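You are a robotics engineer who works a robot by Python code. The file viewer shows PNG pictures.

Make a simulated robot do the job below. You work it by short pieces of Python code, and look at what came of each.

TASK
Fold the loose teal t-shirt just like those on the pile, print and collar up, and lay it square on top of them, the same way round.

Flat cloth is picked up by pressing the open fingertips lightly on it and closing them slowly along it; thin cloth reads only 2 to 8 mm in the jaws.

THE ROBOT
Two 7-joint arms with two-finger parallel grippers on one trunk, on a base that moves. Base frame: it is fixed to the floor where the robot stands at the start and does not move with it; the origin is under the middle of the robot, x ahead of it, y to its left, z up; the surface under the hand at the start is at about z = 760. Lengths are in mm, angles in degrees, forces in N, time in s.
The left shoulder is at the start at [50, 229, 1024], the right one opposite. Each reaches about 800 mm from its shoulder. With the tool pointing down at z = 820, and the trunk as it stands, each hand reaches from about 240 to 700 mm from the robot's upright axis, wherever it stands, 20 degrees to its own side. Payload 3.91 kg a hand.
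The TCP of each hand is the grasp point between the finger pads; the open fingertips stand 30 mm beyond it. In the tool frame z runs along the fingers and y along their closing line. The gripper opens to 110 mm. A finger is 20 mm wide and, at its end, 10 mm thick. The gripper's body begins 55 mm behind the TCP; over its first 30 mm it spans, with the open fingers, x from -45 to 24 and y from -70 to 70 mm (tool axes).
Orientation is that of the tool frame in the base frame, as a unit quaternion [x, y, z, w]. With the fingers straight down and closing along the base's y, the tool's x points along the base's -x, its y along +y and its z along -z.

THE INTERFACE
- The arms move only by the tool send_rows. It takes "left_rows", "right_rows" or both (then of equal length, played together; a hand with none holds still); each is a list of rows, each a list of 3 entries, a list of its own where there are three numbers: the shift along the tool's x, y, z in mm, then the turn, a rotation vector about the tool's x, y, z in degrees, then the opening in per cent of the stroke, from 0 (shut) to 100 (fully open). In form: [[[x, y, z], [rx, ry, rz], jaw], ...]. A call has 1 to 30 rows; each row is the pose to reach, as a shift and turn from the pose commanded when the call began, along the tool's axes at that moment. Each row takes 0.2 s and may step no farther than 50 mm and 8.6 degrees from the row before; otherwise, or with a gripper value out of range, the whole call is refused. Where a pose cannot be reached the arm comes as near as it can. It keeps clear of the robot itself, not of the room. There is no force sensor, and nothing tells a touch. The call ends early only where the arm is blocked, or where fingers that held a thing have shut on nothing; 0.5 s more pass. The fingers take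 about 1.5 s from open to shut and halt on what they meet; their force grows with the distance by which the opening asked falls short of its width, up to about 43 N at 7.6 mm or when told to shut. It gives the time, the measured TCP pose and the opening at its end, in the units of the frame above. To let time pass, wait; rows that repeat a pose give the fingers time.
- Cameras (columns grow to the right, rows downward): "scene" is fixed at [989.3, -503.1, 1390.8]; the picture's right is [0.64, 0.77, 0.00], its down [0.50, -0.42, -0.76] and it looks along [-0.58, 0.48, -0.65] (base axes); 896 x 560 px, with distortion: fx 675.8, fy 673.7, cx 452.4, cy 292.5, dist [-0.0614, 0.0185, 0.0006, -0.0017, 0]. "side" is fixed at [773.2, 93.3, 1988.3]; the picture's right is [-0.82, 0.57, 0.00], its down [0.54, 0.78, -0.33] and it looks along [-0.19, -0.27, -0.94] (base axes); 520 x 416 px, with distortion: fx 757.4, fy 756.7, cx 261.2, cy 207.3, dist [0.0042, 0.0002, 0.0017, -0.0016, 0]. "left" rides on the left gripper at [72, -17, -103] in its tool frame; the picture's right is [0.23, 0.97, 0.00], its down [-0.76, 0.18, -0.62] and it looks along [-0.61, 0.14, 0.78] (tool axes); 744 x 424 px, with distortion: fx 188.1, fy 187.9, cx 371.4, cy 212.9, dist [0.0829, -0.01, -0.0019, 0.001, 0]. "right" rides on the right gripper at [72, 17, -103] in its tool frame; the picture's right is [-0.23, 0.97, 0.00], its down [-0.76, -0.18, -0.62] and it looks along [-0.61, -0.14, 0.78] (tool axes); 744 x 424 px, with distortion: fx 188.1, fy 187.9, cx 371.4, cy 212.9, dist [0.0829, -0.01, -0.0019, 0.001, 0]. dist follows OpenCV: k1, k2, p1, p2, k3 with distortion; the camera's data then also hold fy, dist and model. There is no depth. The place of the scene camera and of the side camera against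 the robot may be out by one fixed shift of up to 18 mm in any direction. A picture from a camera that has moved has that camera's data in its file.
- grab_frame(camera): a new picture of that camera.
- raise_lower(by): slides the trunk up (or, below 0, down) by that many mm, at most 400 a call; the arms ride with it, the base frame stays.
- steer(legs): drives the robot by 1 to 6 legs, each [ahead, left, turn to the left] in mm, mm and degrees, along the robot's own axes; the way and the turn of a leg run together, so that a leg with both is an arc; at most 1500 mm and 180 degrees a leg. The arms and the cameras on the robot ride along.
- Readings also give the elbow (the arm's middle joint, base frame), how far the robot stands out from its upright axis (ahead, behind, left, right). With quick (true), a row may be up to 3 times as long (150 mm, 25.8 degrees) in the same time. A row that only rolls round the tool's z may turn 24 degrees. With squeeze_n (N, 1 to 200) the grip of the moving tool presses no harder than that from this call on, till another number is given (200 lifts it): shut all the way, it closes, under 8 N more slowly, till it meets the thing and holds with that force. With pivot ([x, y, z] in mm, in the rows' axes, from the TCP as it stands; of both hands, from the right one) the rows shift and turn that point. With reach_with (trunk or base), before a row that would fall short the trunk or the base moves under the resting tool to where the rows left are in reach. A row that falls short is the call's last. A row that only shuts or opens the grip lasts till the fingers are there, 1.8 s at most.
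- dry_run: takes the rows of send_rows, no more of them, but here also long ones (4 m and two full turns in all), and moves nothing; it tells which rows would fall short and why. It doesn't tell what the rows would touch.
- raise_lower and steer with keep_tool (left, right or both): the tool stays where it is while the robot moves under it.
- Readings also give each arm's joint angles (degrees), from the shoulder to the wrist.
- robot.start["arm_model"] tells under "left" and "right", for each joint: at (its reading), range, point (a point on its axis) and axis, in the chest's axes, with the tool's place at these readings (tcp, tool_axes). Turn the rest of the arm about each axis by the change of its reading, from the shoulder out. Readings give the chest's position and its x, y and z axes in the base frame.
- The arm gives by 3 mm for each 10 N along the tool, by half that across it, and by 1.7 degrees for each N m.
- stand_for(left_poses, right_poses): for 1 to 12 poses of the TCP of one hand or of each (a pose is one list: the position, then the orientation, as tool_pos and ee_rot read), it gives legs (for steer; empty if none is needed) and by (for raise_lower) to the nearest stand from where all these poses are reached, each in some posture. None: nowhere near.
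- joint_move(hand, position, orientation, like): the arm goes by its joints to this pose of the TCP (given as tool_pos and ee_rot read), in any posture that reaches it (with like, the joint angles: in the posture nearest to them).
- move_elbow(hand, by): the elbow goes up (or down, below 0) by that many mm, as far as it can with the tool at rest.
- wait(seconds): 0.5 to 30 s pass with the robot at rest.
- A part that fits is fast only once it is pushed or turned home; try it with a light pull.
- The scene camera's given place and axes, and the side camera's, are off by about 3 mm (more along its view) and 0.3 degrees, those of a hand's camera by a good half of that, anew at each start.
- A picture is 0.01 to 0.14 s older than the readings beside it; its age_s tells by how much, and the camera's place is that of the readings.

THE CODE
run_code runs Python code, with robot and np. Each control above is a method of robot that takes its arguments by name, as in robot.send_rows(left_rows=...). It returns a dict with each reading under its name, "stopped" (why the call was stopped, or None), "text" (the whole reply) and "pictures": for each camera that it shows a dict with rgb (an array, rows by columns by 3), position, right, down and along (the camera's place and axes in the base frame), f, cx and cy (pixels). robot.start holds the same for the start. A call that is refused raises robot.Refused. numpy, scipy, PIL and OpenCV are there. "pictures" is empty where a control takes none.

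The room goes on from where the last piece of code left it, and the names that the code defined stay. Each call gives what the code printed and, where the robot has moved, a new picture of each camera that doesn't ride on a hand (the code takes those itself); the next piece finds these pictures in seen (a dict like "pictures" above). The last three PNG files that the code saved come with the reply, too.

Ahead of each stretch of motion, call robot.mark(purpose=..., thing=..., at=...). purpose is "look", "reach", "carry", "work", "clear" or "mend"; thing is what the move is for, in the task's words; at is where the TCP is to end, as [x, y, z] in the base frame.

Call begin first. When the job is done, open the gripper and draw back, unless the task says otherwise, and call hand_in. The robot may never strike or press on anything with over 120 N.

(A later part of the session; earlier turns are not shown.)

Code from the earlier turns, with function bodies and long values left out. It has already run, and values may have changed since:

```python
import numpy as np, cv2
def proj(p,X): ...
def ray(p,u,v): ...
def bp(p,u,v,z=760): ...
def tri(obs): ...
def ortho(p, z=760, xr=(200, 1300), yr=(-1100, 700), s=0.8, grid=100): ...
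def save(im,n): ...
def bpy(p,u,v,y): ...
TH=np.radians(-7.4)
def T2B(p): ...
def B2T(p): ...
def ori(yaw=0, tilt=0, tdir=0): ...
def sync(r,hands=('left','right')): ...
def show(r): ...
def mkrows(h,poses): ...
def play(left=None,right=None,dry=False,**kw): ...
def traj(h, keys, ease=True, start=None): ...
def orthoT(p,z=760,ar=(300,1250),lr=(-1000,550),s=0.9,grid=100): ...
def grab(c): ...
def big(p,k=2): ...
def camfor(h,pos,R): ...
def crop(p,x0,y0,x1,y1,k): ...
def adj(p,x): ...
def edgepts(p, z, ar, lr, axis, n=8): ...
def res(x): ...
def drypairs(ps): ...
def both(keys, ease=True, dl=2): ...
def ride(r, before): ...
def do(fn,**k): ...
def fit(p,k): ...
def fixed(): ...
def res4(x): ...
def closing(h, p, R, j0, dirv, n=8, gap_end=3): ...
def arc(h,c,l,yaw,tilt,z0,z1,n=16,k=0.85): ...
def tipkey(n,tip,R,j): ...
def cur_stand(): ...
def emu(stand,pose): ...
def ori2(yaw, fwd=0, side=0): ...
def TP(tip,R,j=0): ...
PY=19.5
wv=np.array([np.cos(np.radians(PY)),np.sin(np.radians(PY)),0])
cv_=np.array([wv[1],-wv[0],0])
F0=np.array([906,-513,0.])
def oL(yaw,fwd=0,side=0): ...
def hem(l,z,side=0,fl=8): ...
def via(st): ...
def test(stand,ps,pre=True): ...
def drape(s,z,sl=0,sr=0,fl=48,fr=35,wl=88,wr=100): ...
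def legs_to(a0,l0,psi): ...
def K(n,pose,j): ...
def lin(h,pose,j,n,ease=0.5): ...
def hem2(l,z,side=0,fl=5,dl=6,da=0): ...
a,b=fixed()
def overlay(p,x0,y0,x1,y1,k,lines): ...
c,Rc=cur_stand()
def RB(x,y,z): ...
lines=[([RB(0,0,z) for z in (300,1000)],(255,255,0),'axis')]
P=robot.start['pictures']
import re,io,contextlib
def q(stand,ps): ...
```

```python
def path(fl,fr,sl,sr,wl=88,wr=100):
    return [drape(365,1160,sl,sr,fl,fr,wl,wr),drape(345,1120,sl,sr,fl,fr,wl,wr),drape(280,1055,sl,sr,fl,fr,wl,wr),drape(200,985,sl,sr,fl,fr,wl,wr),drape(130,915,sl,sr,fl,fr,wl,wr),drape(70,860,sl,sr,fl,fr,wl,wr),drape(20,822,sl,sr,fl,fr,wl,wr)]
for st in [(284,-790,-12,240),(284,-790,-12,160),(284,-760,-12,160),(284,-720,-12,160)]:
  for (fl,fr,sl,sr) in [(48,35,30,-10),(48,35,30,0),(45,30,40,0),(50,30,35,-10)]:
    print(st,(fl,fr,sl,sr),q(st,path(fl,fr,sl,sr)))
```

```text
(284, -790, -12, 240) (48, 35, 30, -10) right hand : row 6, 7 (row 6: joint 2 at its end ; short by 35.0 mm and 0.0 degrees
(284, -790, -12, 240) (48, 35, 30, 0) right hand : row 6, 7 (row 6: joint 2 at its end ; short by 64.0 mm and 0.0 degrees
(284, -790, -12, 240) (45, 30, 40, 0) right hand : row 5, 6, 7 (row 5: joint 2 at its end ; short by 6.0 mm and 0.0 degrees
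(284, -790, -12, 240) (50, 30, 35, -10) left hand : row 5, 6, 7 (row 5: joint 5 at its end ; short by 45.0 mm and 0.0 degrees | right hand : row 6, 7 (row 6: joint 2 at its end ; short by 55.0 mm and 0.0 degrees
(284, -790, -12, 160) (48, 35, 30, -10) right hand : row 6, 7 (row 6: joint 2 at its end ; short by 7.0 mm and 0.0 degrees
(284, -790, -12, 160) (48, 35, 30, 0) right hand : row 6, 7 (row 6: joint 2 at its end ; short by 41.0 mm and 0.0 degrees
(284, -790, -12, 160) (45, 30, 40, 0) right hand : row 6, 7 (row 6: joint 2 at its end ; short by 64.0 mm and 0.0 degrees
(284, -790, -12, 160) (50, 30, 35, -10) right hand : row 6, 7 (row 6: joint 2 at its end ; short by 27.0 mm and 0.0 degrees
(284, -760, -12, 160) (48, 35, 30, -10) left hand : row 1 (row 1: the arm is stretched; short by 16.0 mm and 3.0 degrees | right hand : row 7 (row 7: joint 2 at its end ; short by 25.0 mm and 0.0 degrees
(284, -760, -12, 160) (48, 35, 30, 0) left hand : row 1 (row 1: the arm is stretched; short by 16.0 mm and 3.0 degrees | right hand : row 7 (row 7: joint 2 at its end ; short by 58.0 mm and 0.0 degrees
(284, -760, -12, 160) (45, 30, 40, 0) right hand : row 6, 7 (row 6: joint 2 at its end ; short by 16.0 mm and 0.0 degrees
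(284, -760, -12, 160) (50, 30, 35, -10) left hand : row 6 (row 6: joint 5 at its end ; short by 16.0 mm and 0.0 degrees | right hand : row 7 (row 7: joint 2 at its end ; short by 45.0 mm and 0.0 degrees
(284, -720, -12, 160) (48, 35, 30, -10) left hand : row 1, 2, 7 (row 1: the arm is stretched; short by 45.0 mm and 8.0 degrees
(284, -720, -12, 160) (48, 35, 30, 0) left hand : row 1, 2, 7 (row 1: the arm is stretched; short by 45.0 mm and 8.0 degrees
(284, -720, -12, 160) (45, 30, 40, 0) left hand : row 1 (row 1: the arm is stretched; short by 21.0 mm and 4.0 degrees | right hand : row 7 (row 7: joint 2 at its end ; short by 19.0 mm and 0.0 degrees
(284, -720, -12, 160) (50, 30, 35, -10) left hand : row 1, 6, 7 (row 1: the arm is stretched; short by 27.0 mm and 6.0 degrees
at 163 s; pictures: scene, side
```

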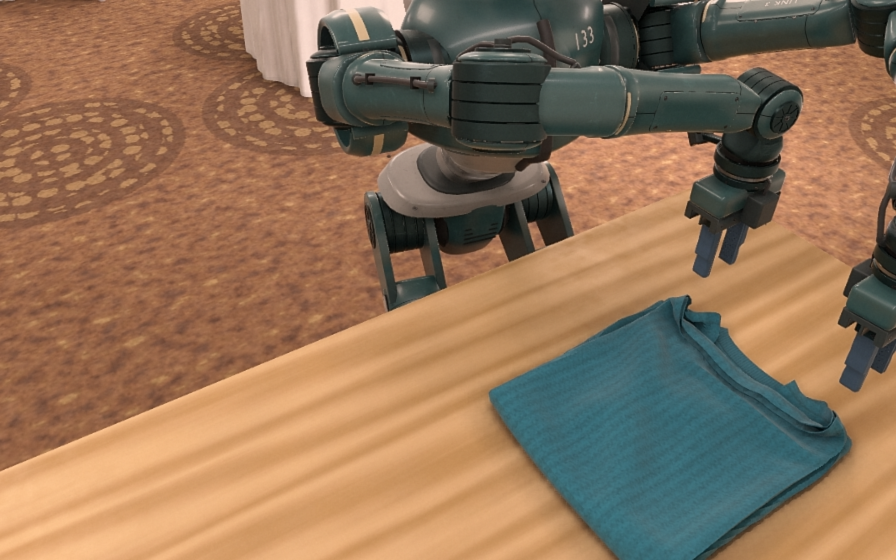

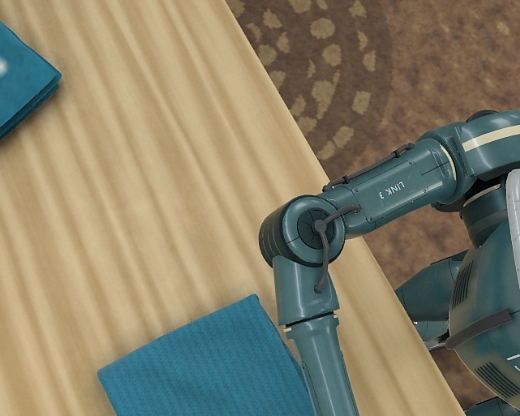

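```python
def pk(l,z,side=-15,fl=42,fr=30,yaw=0,ac=773,wl=88,wr=100):
    w=np.array([np.cos(np.radians(yaw)),np.sin(np.radians(yaw)),0]);c=np.array([ac,l,z],float)
    sl,sr=(side,side) if np.isscalar(side) else side
    return TP(c+w*wl,oL(yaw,fl,sl)),TP(c-w*wr,ori2(yaw,fr,sr))
for l0 in (80,30,-20):
  for fl,fr in ((42,30),(38,35),(35,35)):
    st=(284,l0,-12,0)
    print(st,fl,fr,q(st,[pk(-50,820,fl=fl,fr=fr),pk(-50,775,fl=fl,fr=fr),pk(-30,880,-5,fl,fr),pk(-30,1000,0,fl,fr)]))
for st in [(284,-620,-12,160),(284,-560,-12,160),(284,-560,-12,60),(284,-500,-12,160),(284,-560,-20,160)]:
  for (fl,fr,sl,sr) in [(42,30,30,30),(42,30,40,40),(40,35,40,30)]:
    print(st,(fl,fr,sl,sr),q(st,[drape(130,915,30,0,46,33),drape(70,860,sl*.9,sr*.7,fl,fr),drape(32,822,sl,sr,fl,fr),drape(-20,830,sl,sr,fl,fr)]))
```

```text
(284, 80, -12, 0) 42 30 every row is in reach
(284, 80, -12, 0) 38 35 every row is in reach
(284, 80, -12, 0) 35 35 every row is in reach
(284, 30, -12, 0) 42 30 every row is in reach
(284, 30, -12, 0) 38 35 every row is in reach
(284, 30, -12, 0) 35 35 every row is in reach
(284, -20, -12, 0) 42 30 every row is in reach
(284, -20, -12, 0) 38 35 every row is in reach
(284, -20, -12, 0) 35 35 every row is in reach
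(284, -620, -12, 160) (42, 30, 30, 30) right hand : row 4 (row 4: joint 2 at its end ; short by 27.0 mm and 0.0 degrees
(284, -620, -12, 160) (42, 30, 40, 40) right hand : row 3, 4 (row 3: joint 2 at its end ; short by 7.0 mm and 1.0 degrees
(284, -620, -12, 160) (40, 35, 40, 30) right hand : row 4 (row 4: joint 2 at its end ; short by 9.0 mm and 0.0 degrees
(284, -560, -12, 160) (42, 30, 30, 30) every row is in reach
(284, -560, -12, 160) (42, 30, 40, 40) left hand : row 3, 4 (row 3: joint 5 at its end ; short by 12.0 mm and 1.0 degrees
(284, -560, -12, 160) (40, 35, 40, 30) every row is in reach
(284, -560, -12, 60) (42, 30, 30, 30) every row is in reach
(284, -560, -12, 60) (42, 30, 40, 40) every row is in reach
(284, -560, -12, 60) (40, 35, 40, 30) every row is in reach
(284, -500, -12, 160) (42, 30, 30, 30) every row is in reach
(284, -500, -12, 160) (42, 30, 40, 40) left hand : row 4 (row 4: joint 5, 7 at its end ; short by 28.0 mm and 1.0 degrees
(284, -500, -12, 160) (40, 35, 40, 30) left hand : row 4 (row 4: joint 5 at its end ; short by 8.0 mm and 0.0 degrees
(284, -560, -20, 160) (42, 30, 30, 30) right hand : row 4 (row 4: the arm would meet the robot's body; short by 11.0 mm and 0.0 degrees
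(284, -560, -20, 160) (42, 30, 40, 40) left hand : row 3, 4 (row 3: joint 5 at its end ; short by 28.0 mm and 2.0 degrees | right hand : row 4 (row 4: the arm would meet the robot's body; short by 48.0 mm and 0.0 degrees
(284, -560, -20, 160) (40, 35, 40, 30) left hand : row 3, 4 (row 3: joint 5 at its end ; short by 14.0 mm and 1.0 degrees
at 163 s; pictures: scene, side
```

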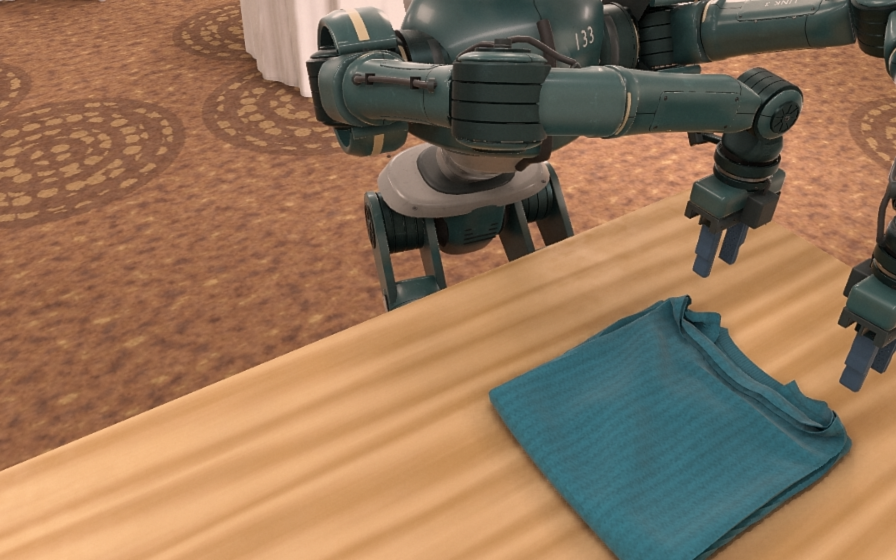

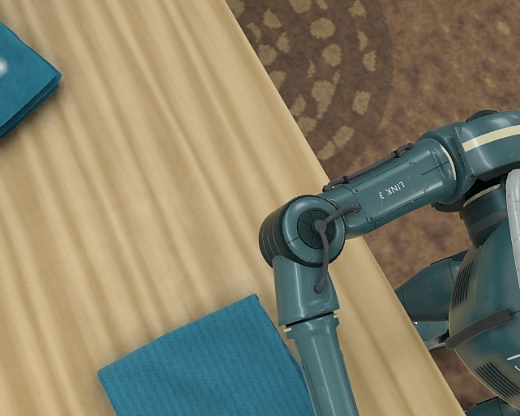

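```python
hov=pk(-50,812,-15,42,31)
robot.mark(purpose='reach',thing='fold edge of the folded t-shirt',at=hov[1][0].round().tolist())
c,Rc=cur_stand();psi=np.degrees(Rc.as_euler('xyz')[2]-TH)
r=do(robot.steer,legs=legs_to(283,10,psi))
c,Rc=cur_stand();print(B2T(c),np.degrees(Rc.as_euler('xyz')[2]-TH))
hov=(hov[0],TP([667,-44,809],ori2(0,31,-15)))
L=lin('left',hov[0],42,9,0.7);R_=lin('right',hov[1],42,9,0.7)
d=play(L,R_,dry=True)
if 'every row' in d['text']:
    r=play(L,R_)
a,b=fixed()
save(np.hstack([orthoT(a,772,(550,1000),(-200,350),1.3,50),orthoT(b,772,(550,1000),(-200,350),1.3,50)]),'o.png')
pl=grab('left');pr=grab('right')
save(np.vstack([big(pl,1.6),big(pr,1.6)]),'h.png')
```

```text
t 164.7 stopped None
left T [873.2  72.9 879.5] cmd [873.2  72.9 879.5] gap 38.1 dR 0.0 q [115.9, 26.9, -124.7, 77.0, -65.9, 72.3, 52.5] elb [ 658.  290. 1136.]
right T [658.3  78.4 876.7] cmd [658.3  78.4 876.7] gap 38.1 dR 0.0 q [108.3, -11.3, -99.5, 82.5, -70.2, 79.9, -101.3] elb [ 581. -208. 1113.]
base [283.1, -27.0, -19.4] chest [280.9, -30.4, 1021.6]
[ 282.47581565    6.03187974 1021.6       ] -11.826772144519582
every row is in reach
t 167.0 stopped None
left T [840.6 -55.2 834. ] cmd [840.9 -55.8 833.5] gap 44.2 dR 0.3 q [111.7, 3.2, -126.9, 89.6, -109.6, 72.8, 97.9] elb [ 665.  162. 1125.]
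right T [651.2 -49.6 834.1] cmd [651.5 -50.7 833.8] gap 47.0 dR 0.1 q [110.5, 18.3, -114.2, 128.1, -122.8, 57.8, -64.1] elb [ 545. -364. 1119.]
base [277.4, -32.0, -19.2] chest [280.7, -29.5, 1020.9]
at 167 s; pictures: scene, side, o.png, h.png
```

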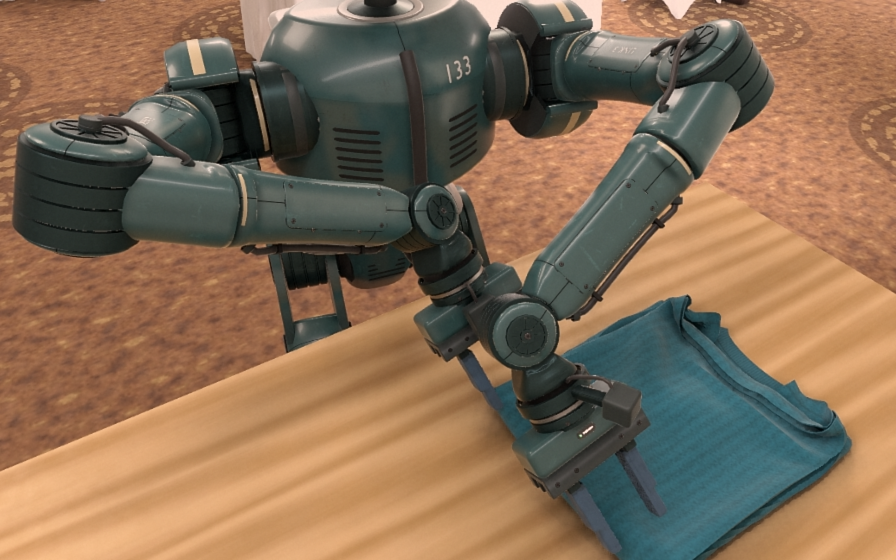

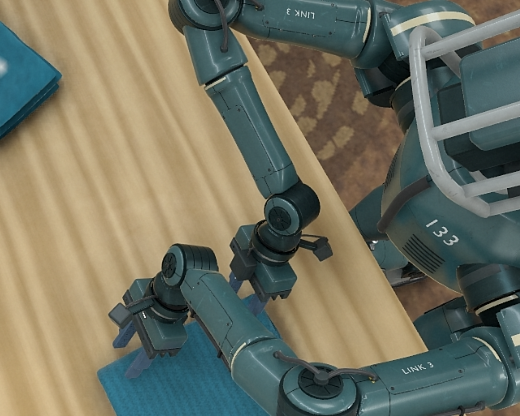

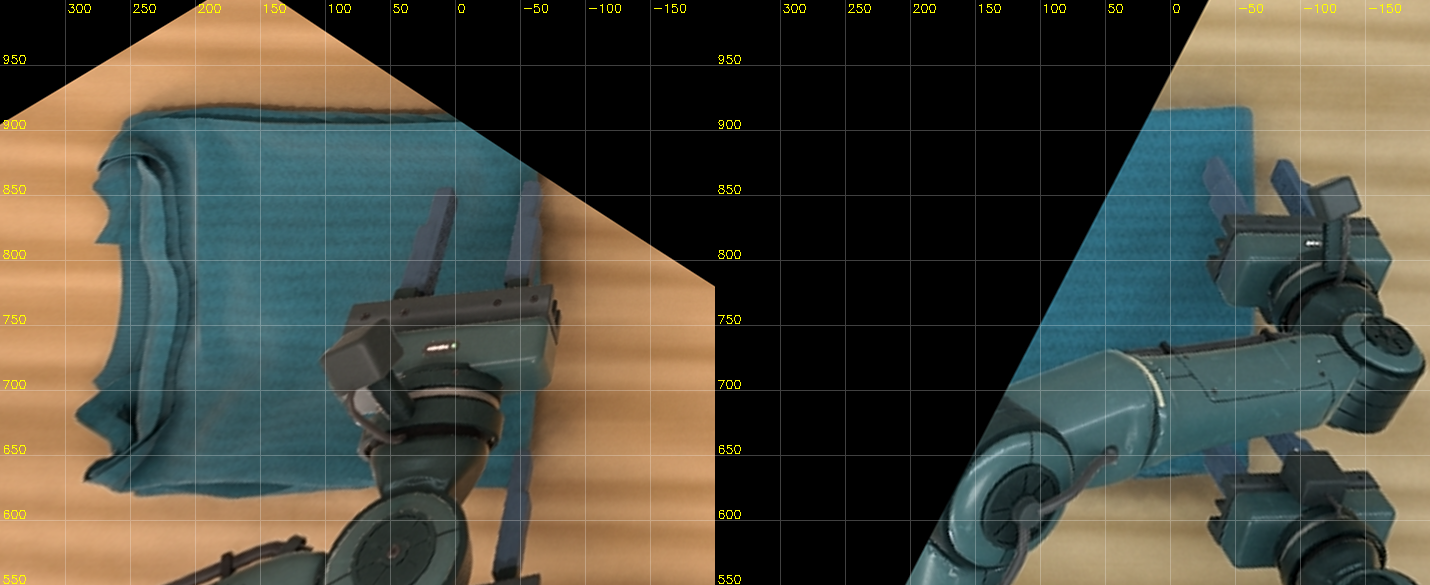

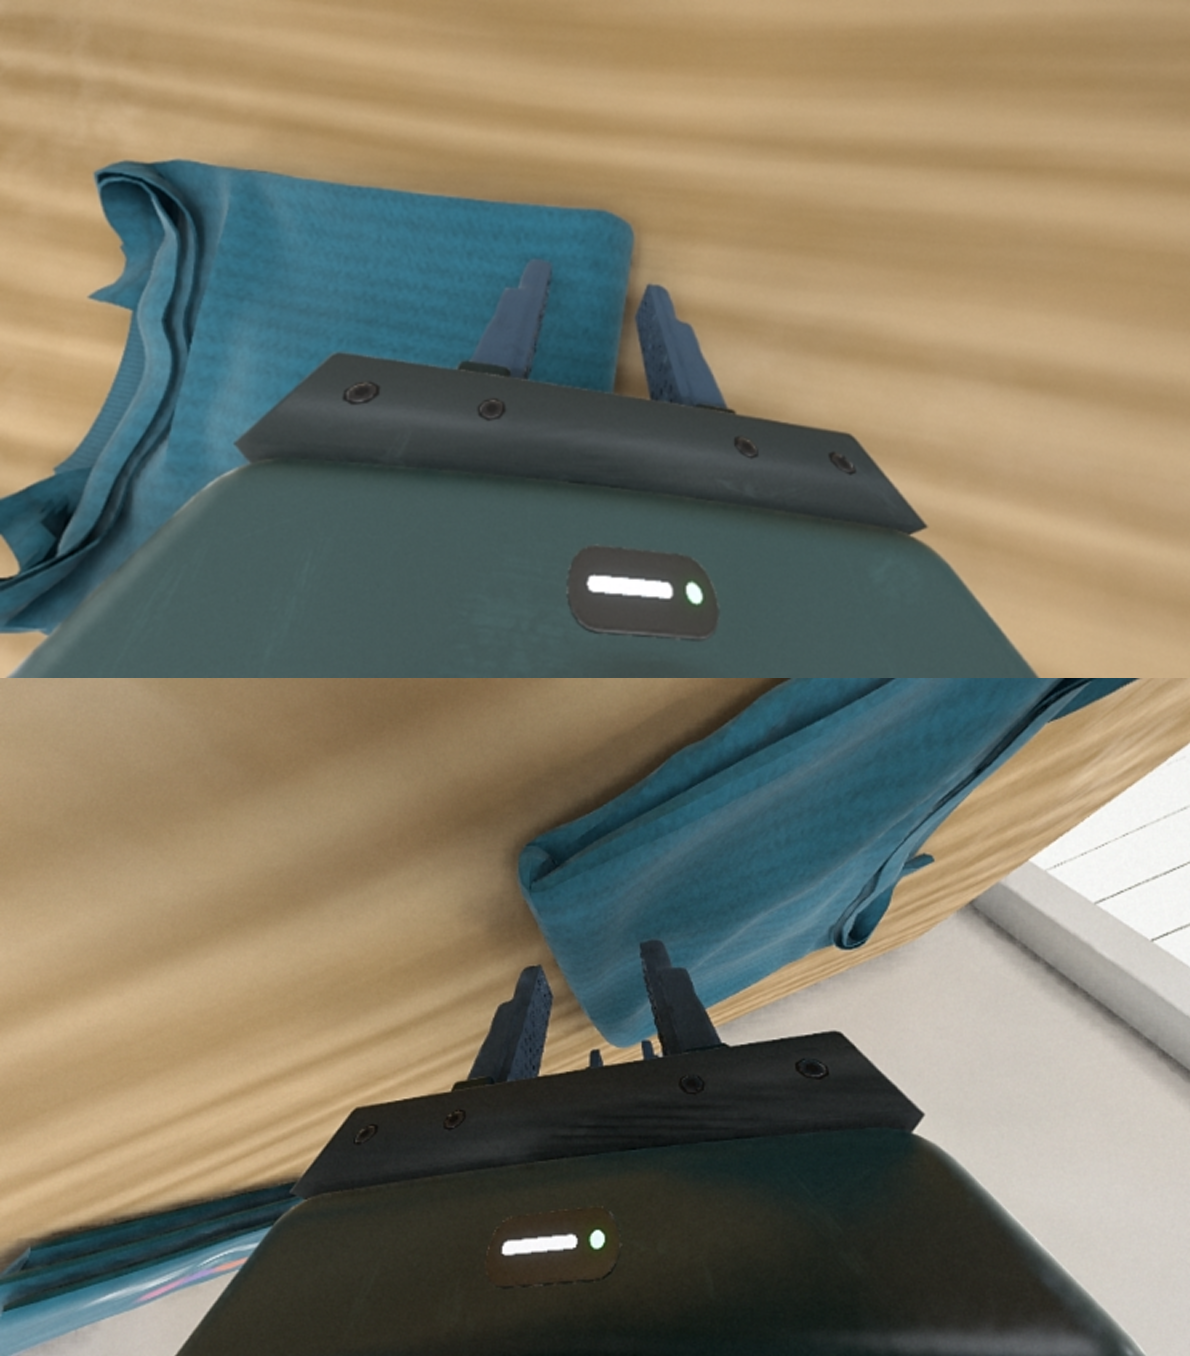

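```python
PAl,PAr=pl,pr
save(np.hstack([orthoT(pl,772,(780,980),(-140,60),3.5,20),orthoT(pr,772,(580,780),(-140,60),3.5,20)]),'o.png')
save(crop(pr,290,60,450,240,6),'c.png')
print(B2T(pr['position']),B2T(pl['position']))
for nm,(u,v) in dict(nose_l=(395,146),nose_l2=(385,238),far=(375,131),far2=(250,117)).items(): print(nm,B2T(bp(pl,u,v,770)).round(1),B2T(bp(pl,u,v,778)).round(1))
```

```text
[535.64232893 -44.88547049 888.2       ] [826.58106702 -70.62824957 960.1       ]
nose_l [912.  -60.8 770. ] [908.4 -61.2 778. ]
nose_l2 [817.5 -66.4 770. ] [817.9 -66.5 778. ]
far [925.1 -37.6 770. ] [921. -39. 778.]
far2 [921.8 100.7 770. ] [917.8  93.5 778. ]
at 167 s; pictures: o.png, c.png
```

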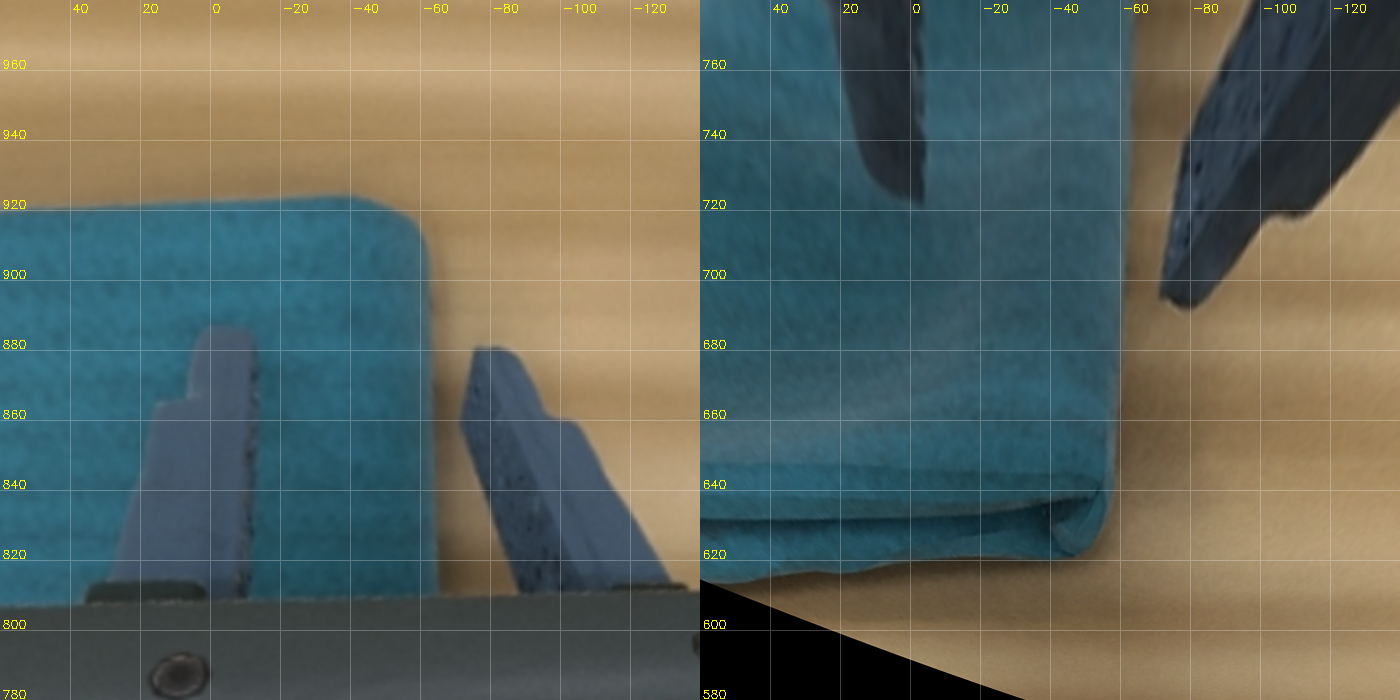

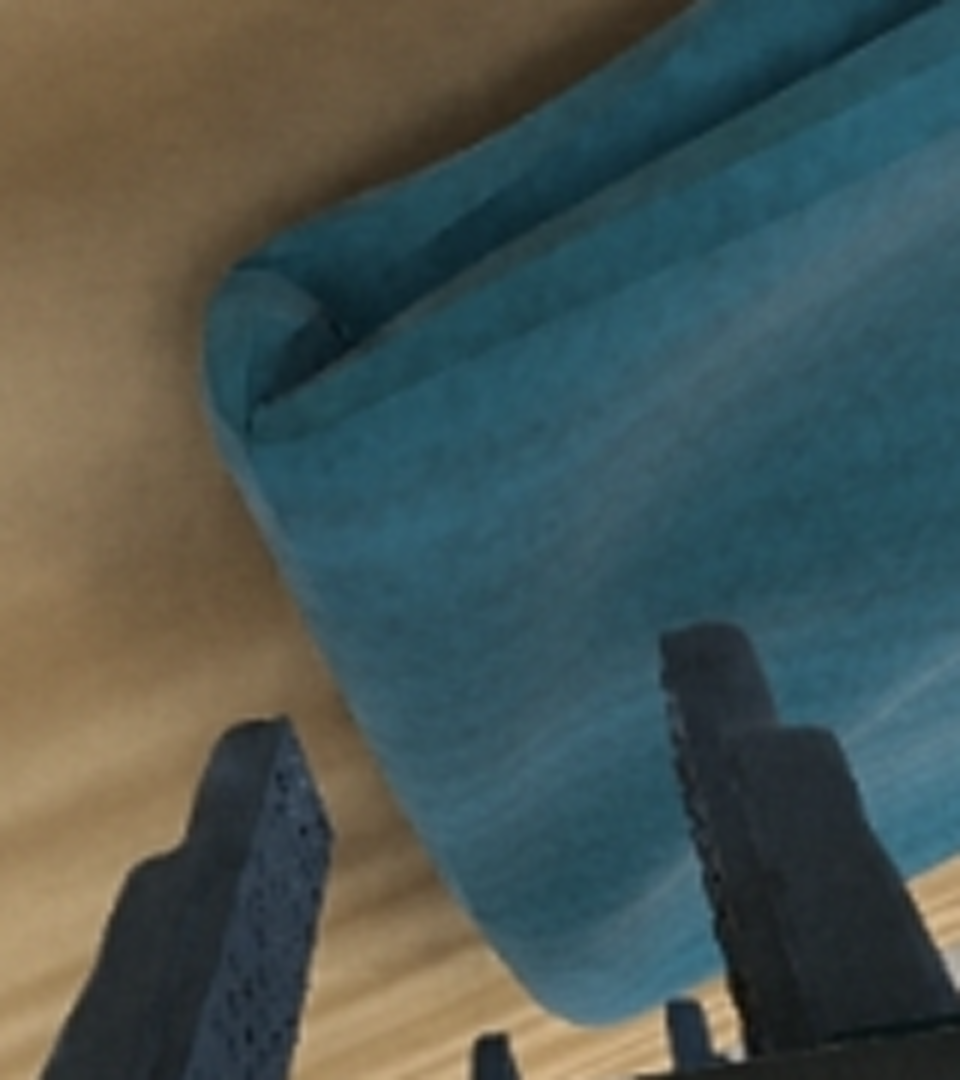

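```python
sg=20;sn,cs=np.sin(np.radians(sg)),np.cos(np.radians(sg))
def scoop(h,w):
    if h=='left': a_,li,zt,c_,R=862,-30,760.7,5.0,oL(0,42,-sg)
    else: a_,li,zt,c_,R=668,-26,756.7,3.8,ori2(0,31,-sg)
    we=max(w,8)
    z=max(zt+(we/2+10)*sn+c_,zt+14-we/2*sn+c_)
    return TP([a_,li-we/2*cs,z],R,w/1.1)
ws=[41,36,31,26,20,14,8,0,0]
L=lin('left',scoop('left',46.2),42,5,1.0)+[scoop('left',w) for w in ws]
R_=lin('right',scoop('right',46.2),42,5,1.0)+[scoop('right',w) for w in ws]
d=play(L,R_,dry=True)
if 'every row' in d['text']:
    r=play(L,R_)
    pl=grab('left');pr=grab('right');a,b=fixed()
    save(np.vstack([crop(pl,222,60,522,260,3.5),crop(pr,222,60,522,260,3.5)]),'h.png')
    save(crop(a,440,340,740,560,4),'c.png')
```

```text
every row is in reach
t 170.7 stopped None
left T [840.9 -41.2 802.5] cmd [841.9 -41.4 799.3] gap 7.7 dR 0.4 q [106.2, 3.1, -127.3, 88.5, -114.6, 76.8, 96.6] elb [ 673.  160. 1097.]
right T [651.8 -37.1 799.8] cmd [652.5 -38.6 797.3] gap 7.4 dR 0.5 q [102.8, 18.1, -116.3, 126.9, -134.7, 55.6, -58.1] elb [ 557. -366. 1079.]
base [277.4, -32.1, -19.2] chest [280.2, -29.4, 1021.3]
at 171 s; pictures: scene, side, h.png, c.png
```

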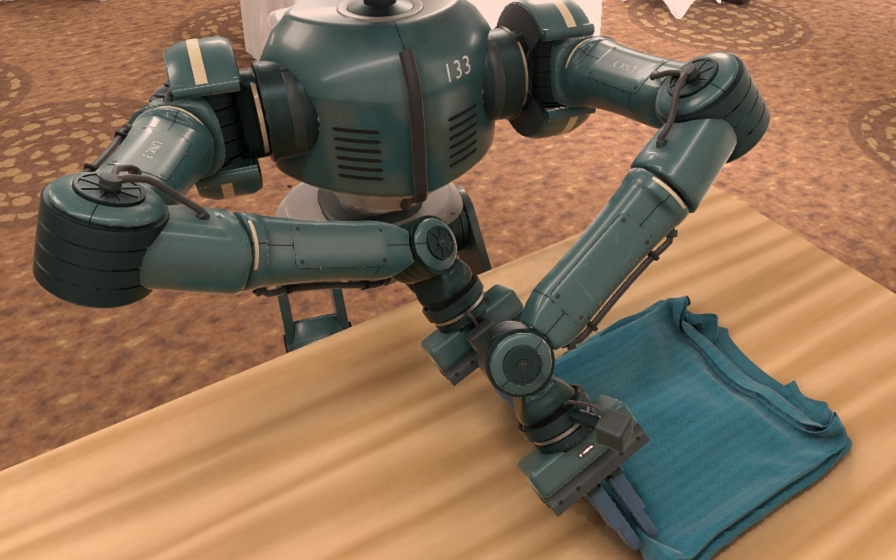

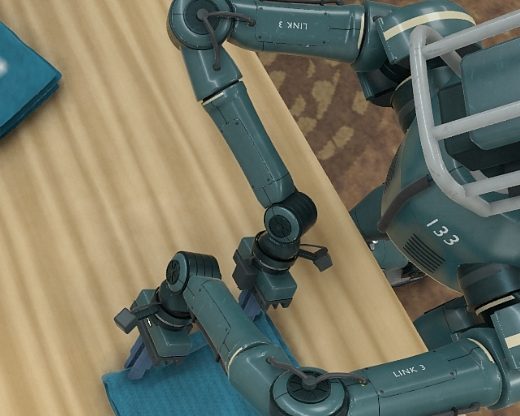

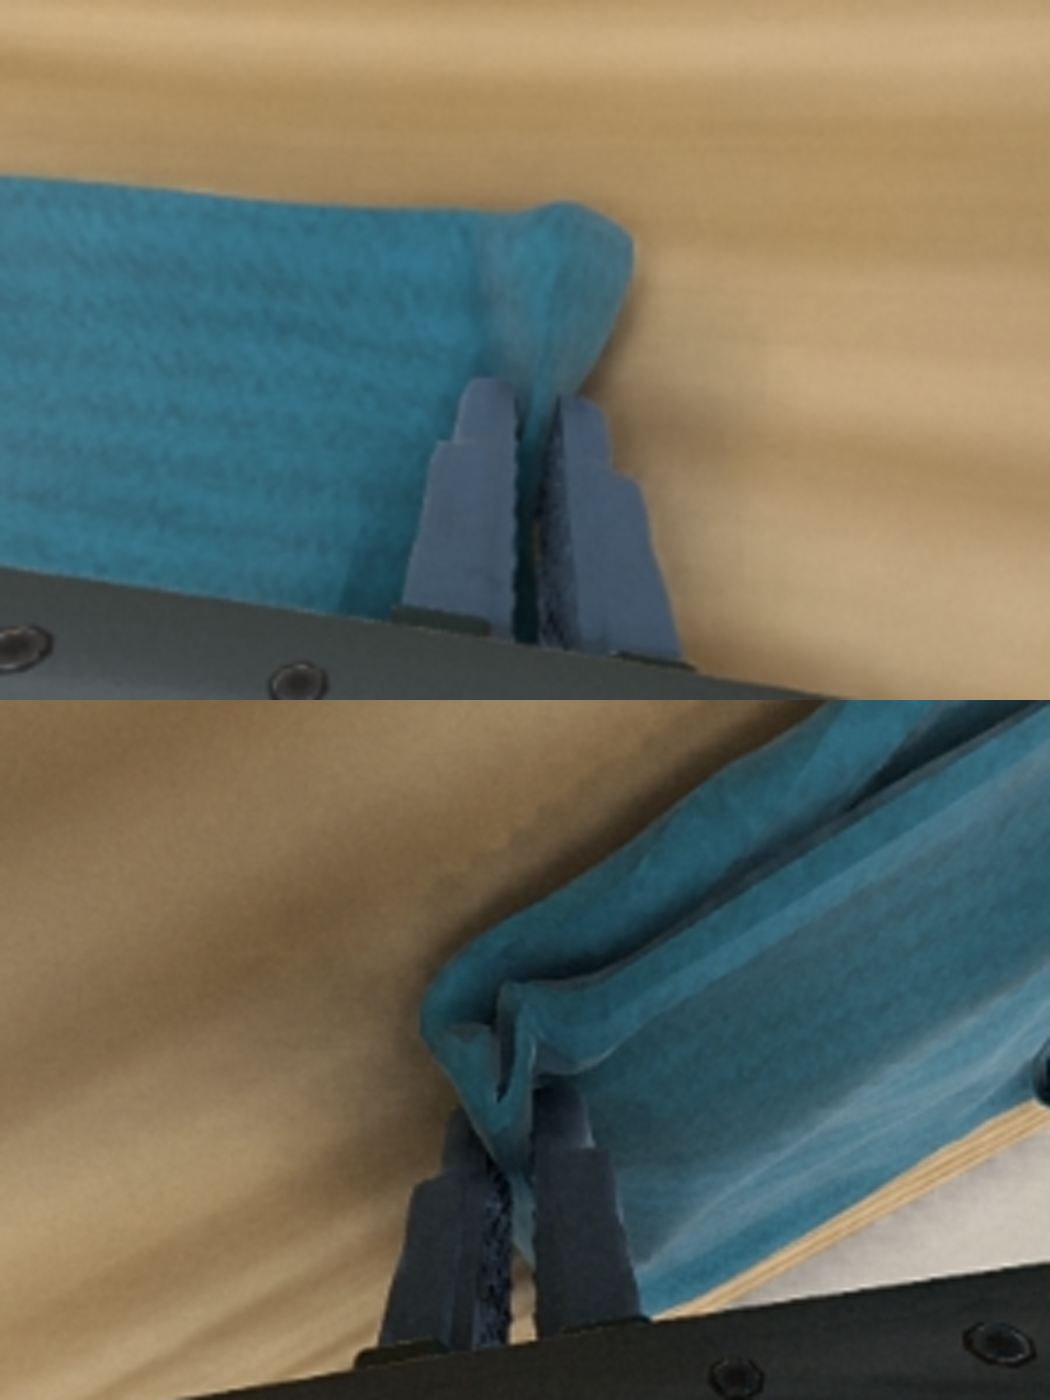

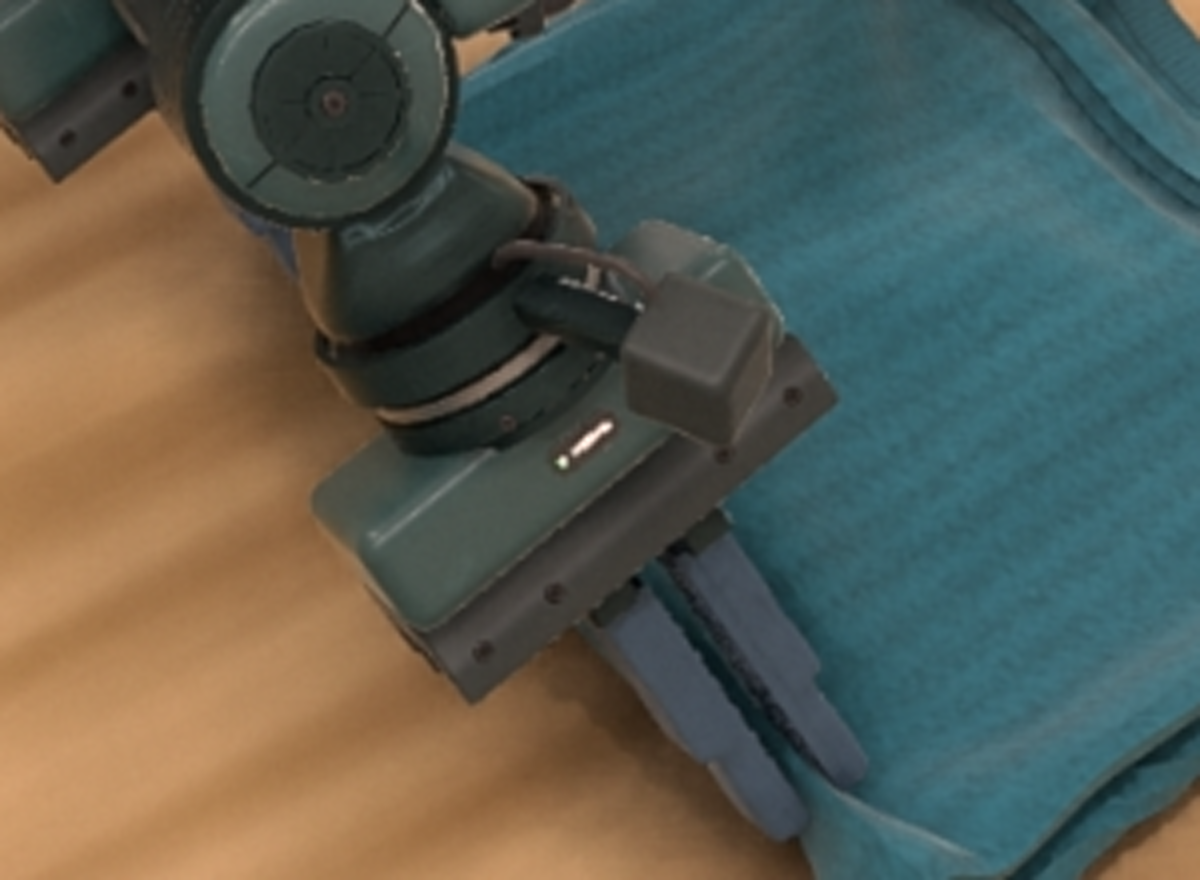

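```python
def car(l,z,sl,sr,yaw=0,ac=765,fl=42,fr=31):
    w=np.array([np.cos(np.radians(yaw)),np.sin(np.radians(yaw)),0]);c=np.array([ac,l,z],float)
    return TP(c+w*97,oL(yaw,fl,sl)),TP(c-w*97+[0,4,-2],ori2(yaw,fr,sr))
robot.mark(purpose='carry',thing='folded t-shirt to the pile',at=drape(32,822,30,30,42,31)[1][0].round().tolist())
ks=[(3,car(-31,812,-17,-17)),(8,car(-10,915,-6,-10)),(13,car(10,1000,5,-8))]
L=traj('left',[K(n,p[0],0) for n,p in ks]);R_=traj('right',[K(n,p[1],0) for n,p in ks])
d=play(L,R_,dry=True)
if 'every row' in d['text']:
    r=play(L,R_)
    pl=grab('left');pr=grab('right');a,b=fixed()
    save(np.vstack([big(pl,1.6),big(pr,1.6)]),'h.png')
    save(crop(a,480,200,896,560,3),'c.png')
```

```text
left max step 23.5 2.9
right max step 23.3 1.6
every row is in reach
t 174.3 stopped None
left T [ 841.4   11.7 1022.8] cmd [ 841.9   11.9 1022.2] gap 6.7 dR 0.1 q [127.4, 30.1, -110.6, 102.2, -100.4, 72.6, 87.0] elb [ 626.  311. 1185.]
right T [ 652.2   10.8 1023.3] cmd [ 652.5   10.4 1023.5] gap 7.0 dR 0.3 q [130.1, 9.6, -93.2, 110.4, -83.2, 72.3, -85.4] elb [ 510. -308. 1220.]
base [277.4, -32.1, -19.2] chest [280.8, -29.5, 1021.7]
at 174 s; pictures: scene, side, h.png, c.png
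```

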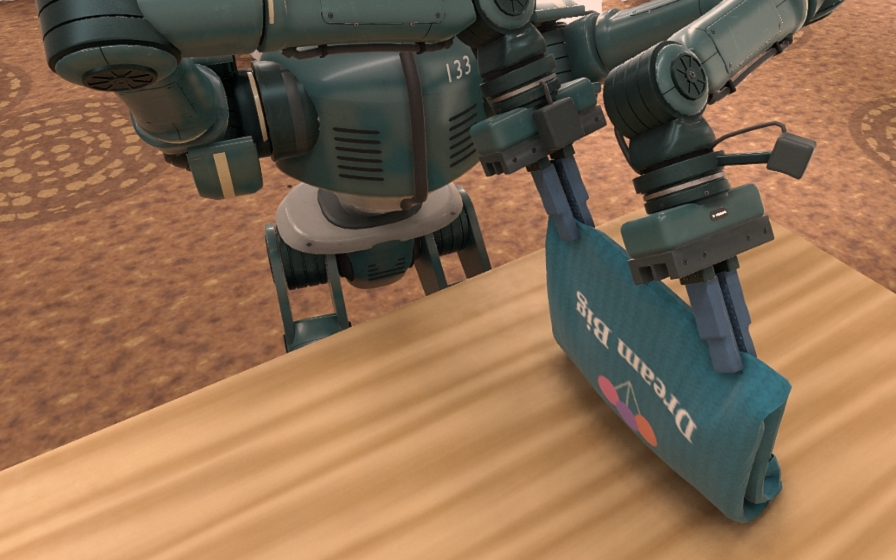

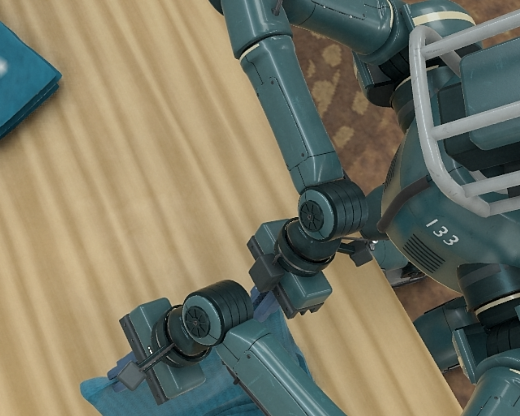

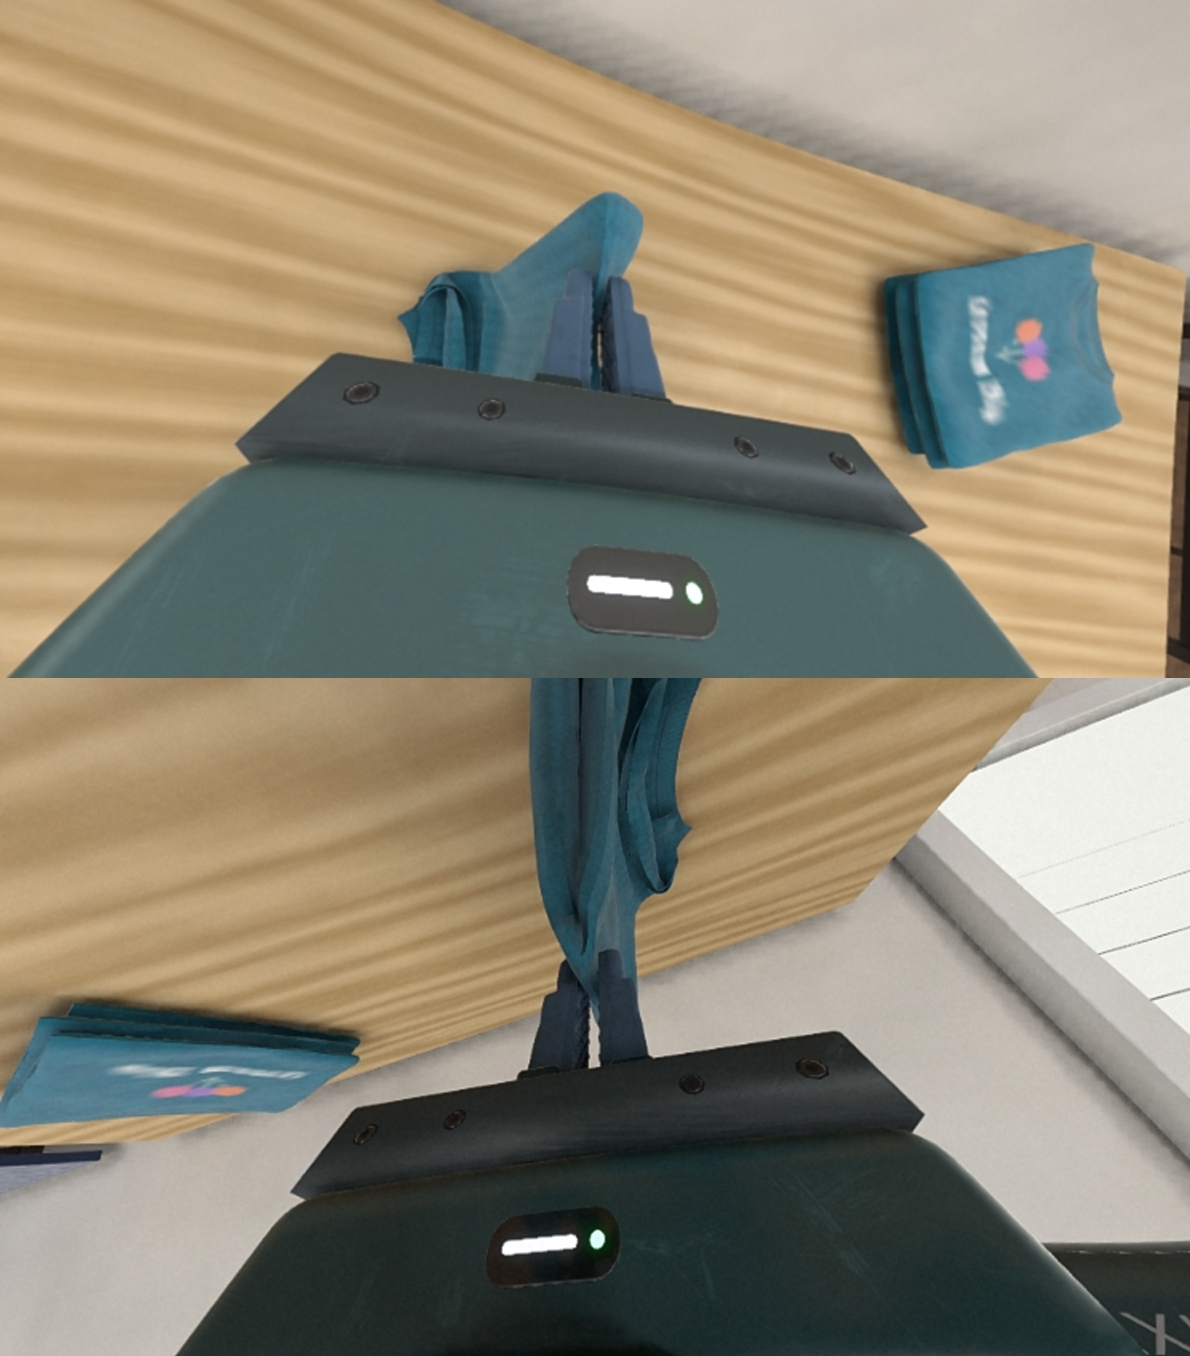

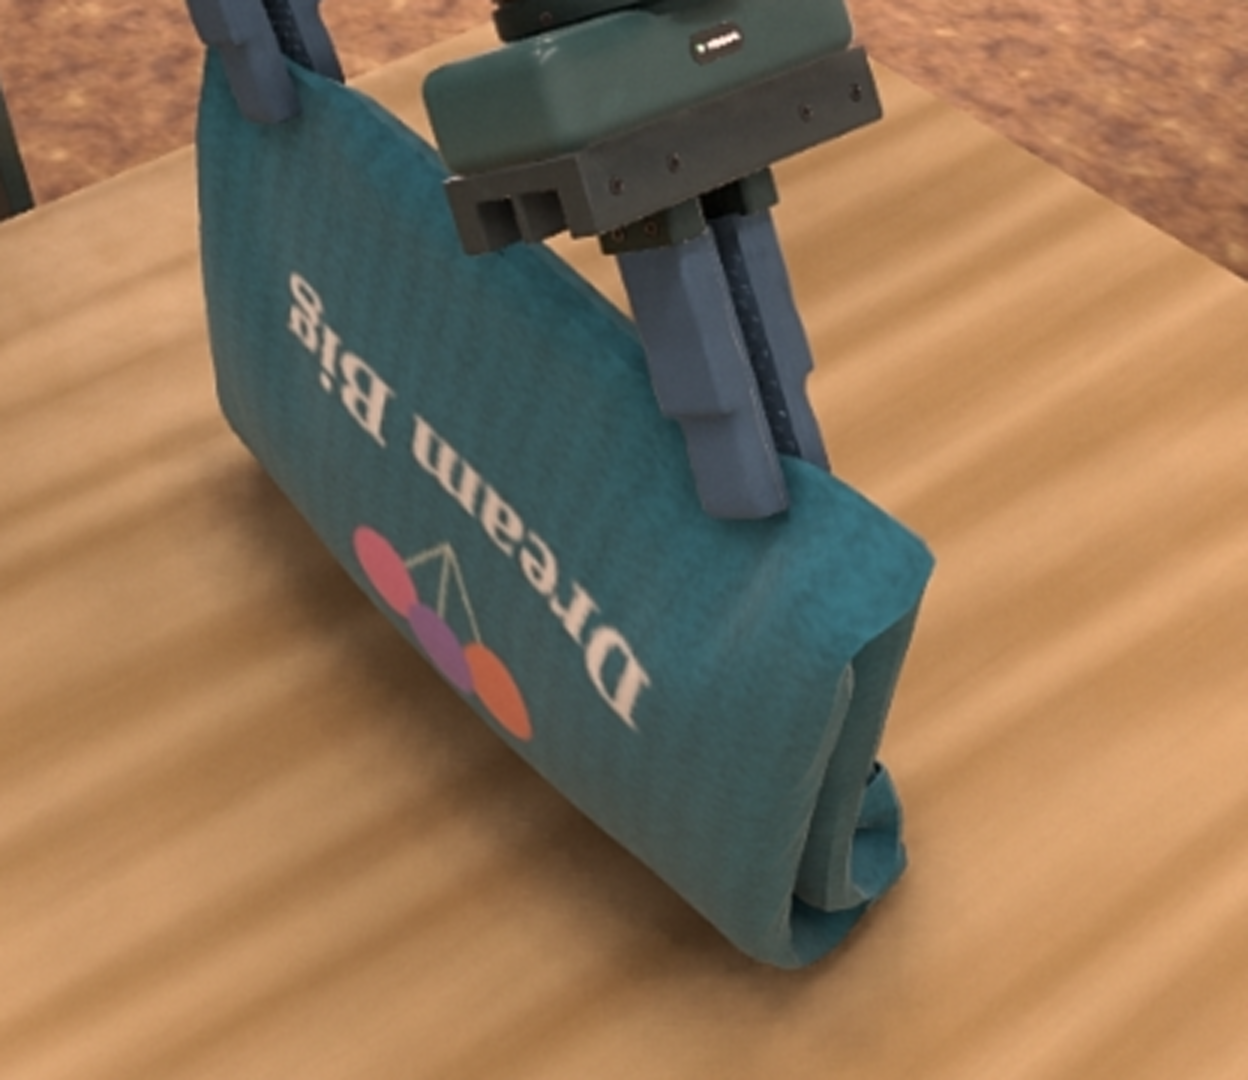

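```python
PBl,PBr=pl,pr
r=do(robot.raise_lower,by=175)
pl=grab('left');pr=grab('right');a,b=fixed();PCl,PCr,PCa,PCb=pl,pr,a,b
save(np.vstack([big(pl,1.6),big(pr,1.6)]),'h.png')
save(crop(a,480,40,896,520,2.6),'c.png')
```

```text
t 178.0 stopped the arm was blocked (the scanner: something stands in the trunk's way); the commanded pose is now the measured one
left T [ 841.4   12.1 1161.8] cmd [ 841.4   12.1 1161.8] gap 6.7 dR 0.0 q [128.0, 30.0, -111.5, 102.3, -100.1, 71.9, 87.3] elb [ 625.  311. 1327.]
right T [ 652.2   11.4 1163. ] cmd [ 652.2   11.4 1163. ] gap 7.0 dR 0.0 q [130.0, 9.5, -93.3, 110.3, -83.3, 72.3, -85.3] elb [ 510. -307. 1360.]
base [277.4, -32.1, -19.2] chest [280.8, -29.3, 1162.3]
clock: 178.0
left_tool_pos: [835.9, -96.4, 1161.8]
left_ee_rot: [0.932, -0.045, 0.354, 0.064]
left_finger_gap: 6.7
left_joint angles: [128.0, 30.0, -111.5, 102.3, -100.1, 71.9, 87.3]
left_elbow: [660.3, 228.0, 1326.9]
right_tool_pos: [648.2, -72.7, 1163.0]
right_ee_rot: [0.082, 0.957, 0.051, 0.272]
right_finger_gap: 7.0
right_joint angles: [130.0, 9.5, -93.3, 110.3, -83.3, 72.3, -85.3]
right_elbow: [466.2, -370.0, 1360.0]
trunk travel left (down, up): [-382.0, 121.0]
robot x, y, heading: [277.4, -32.1, -19.2]
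stands out: [570.0, 300.0, 430.0, 320.0]
chest position: [280.8, -29.3, 1162.3]
chest axes: [[0.9442, -0.3293, -0.0002], [0.3293, 0.9442, 0.0], [0.0001, -0.0001, 1.0]]
stopped: the arm was blocked (the scanner: something stands in the trunk's way); the commanded pose is now the measured one
at 179 s; pictures: scene, side, h.png, c.png
```

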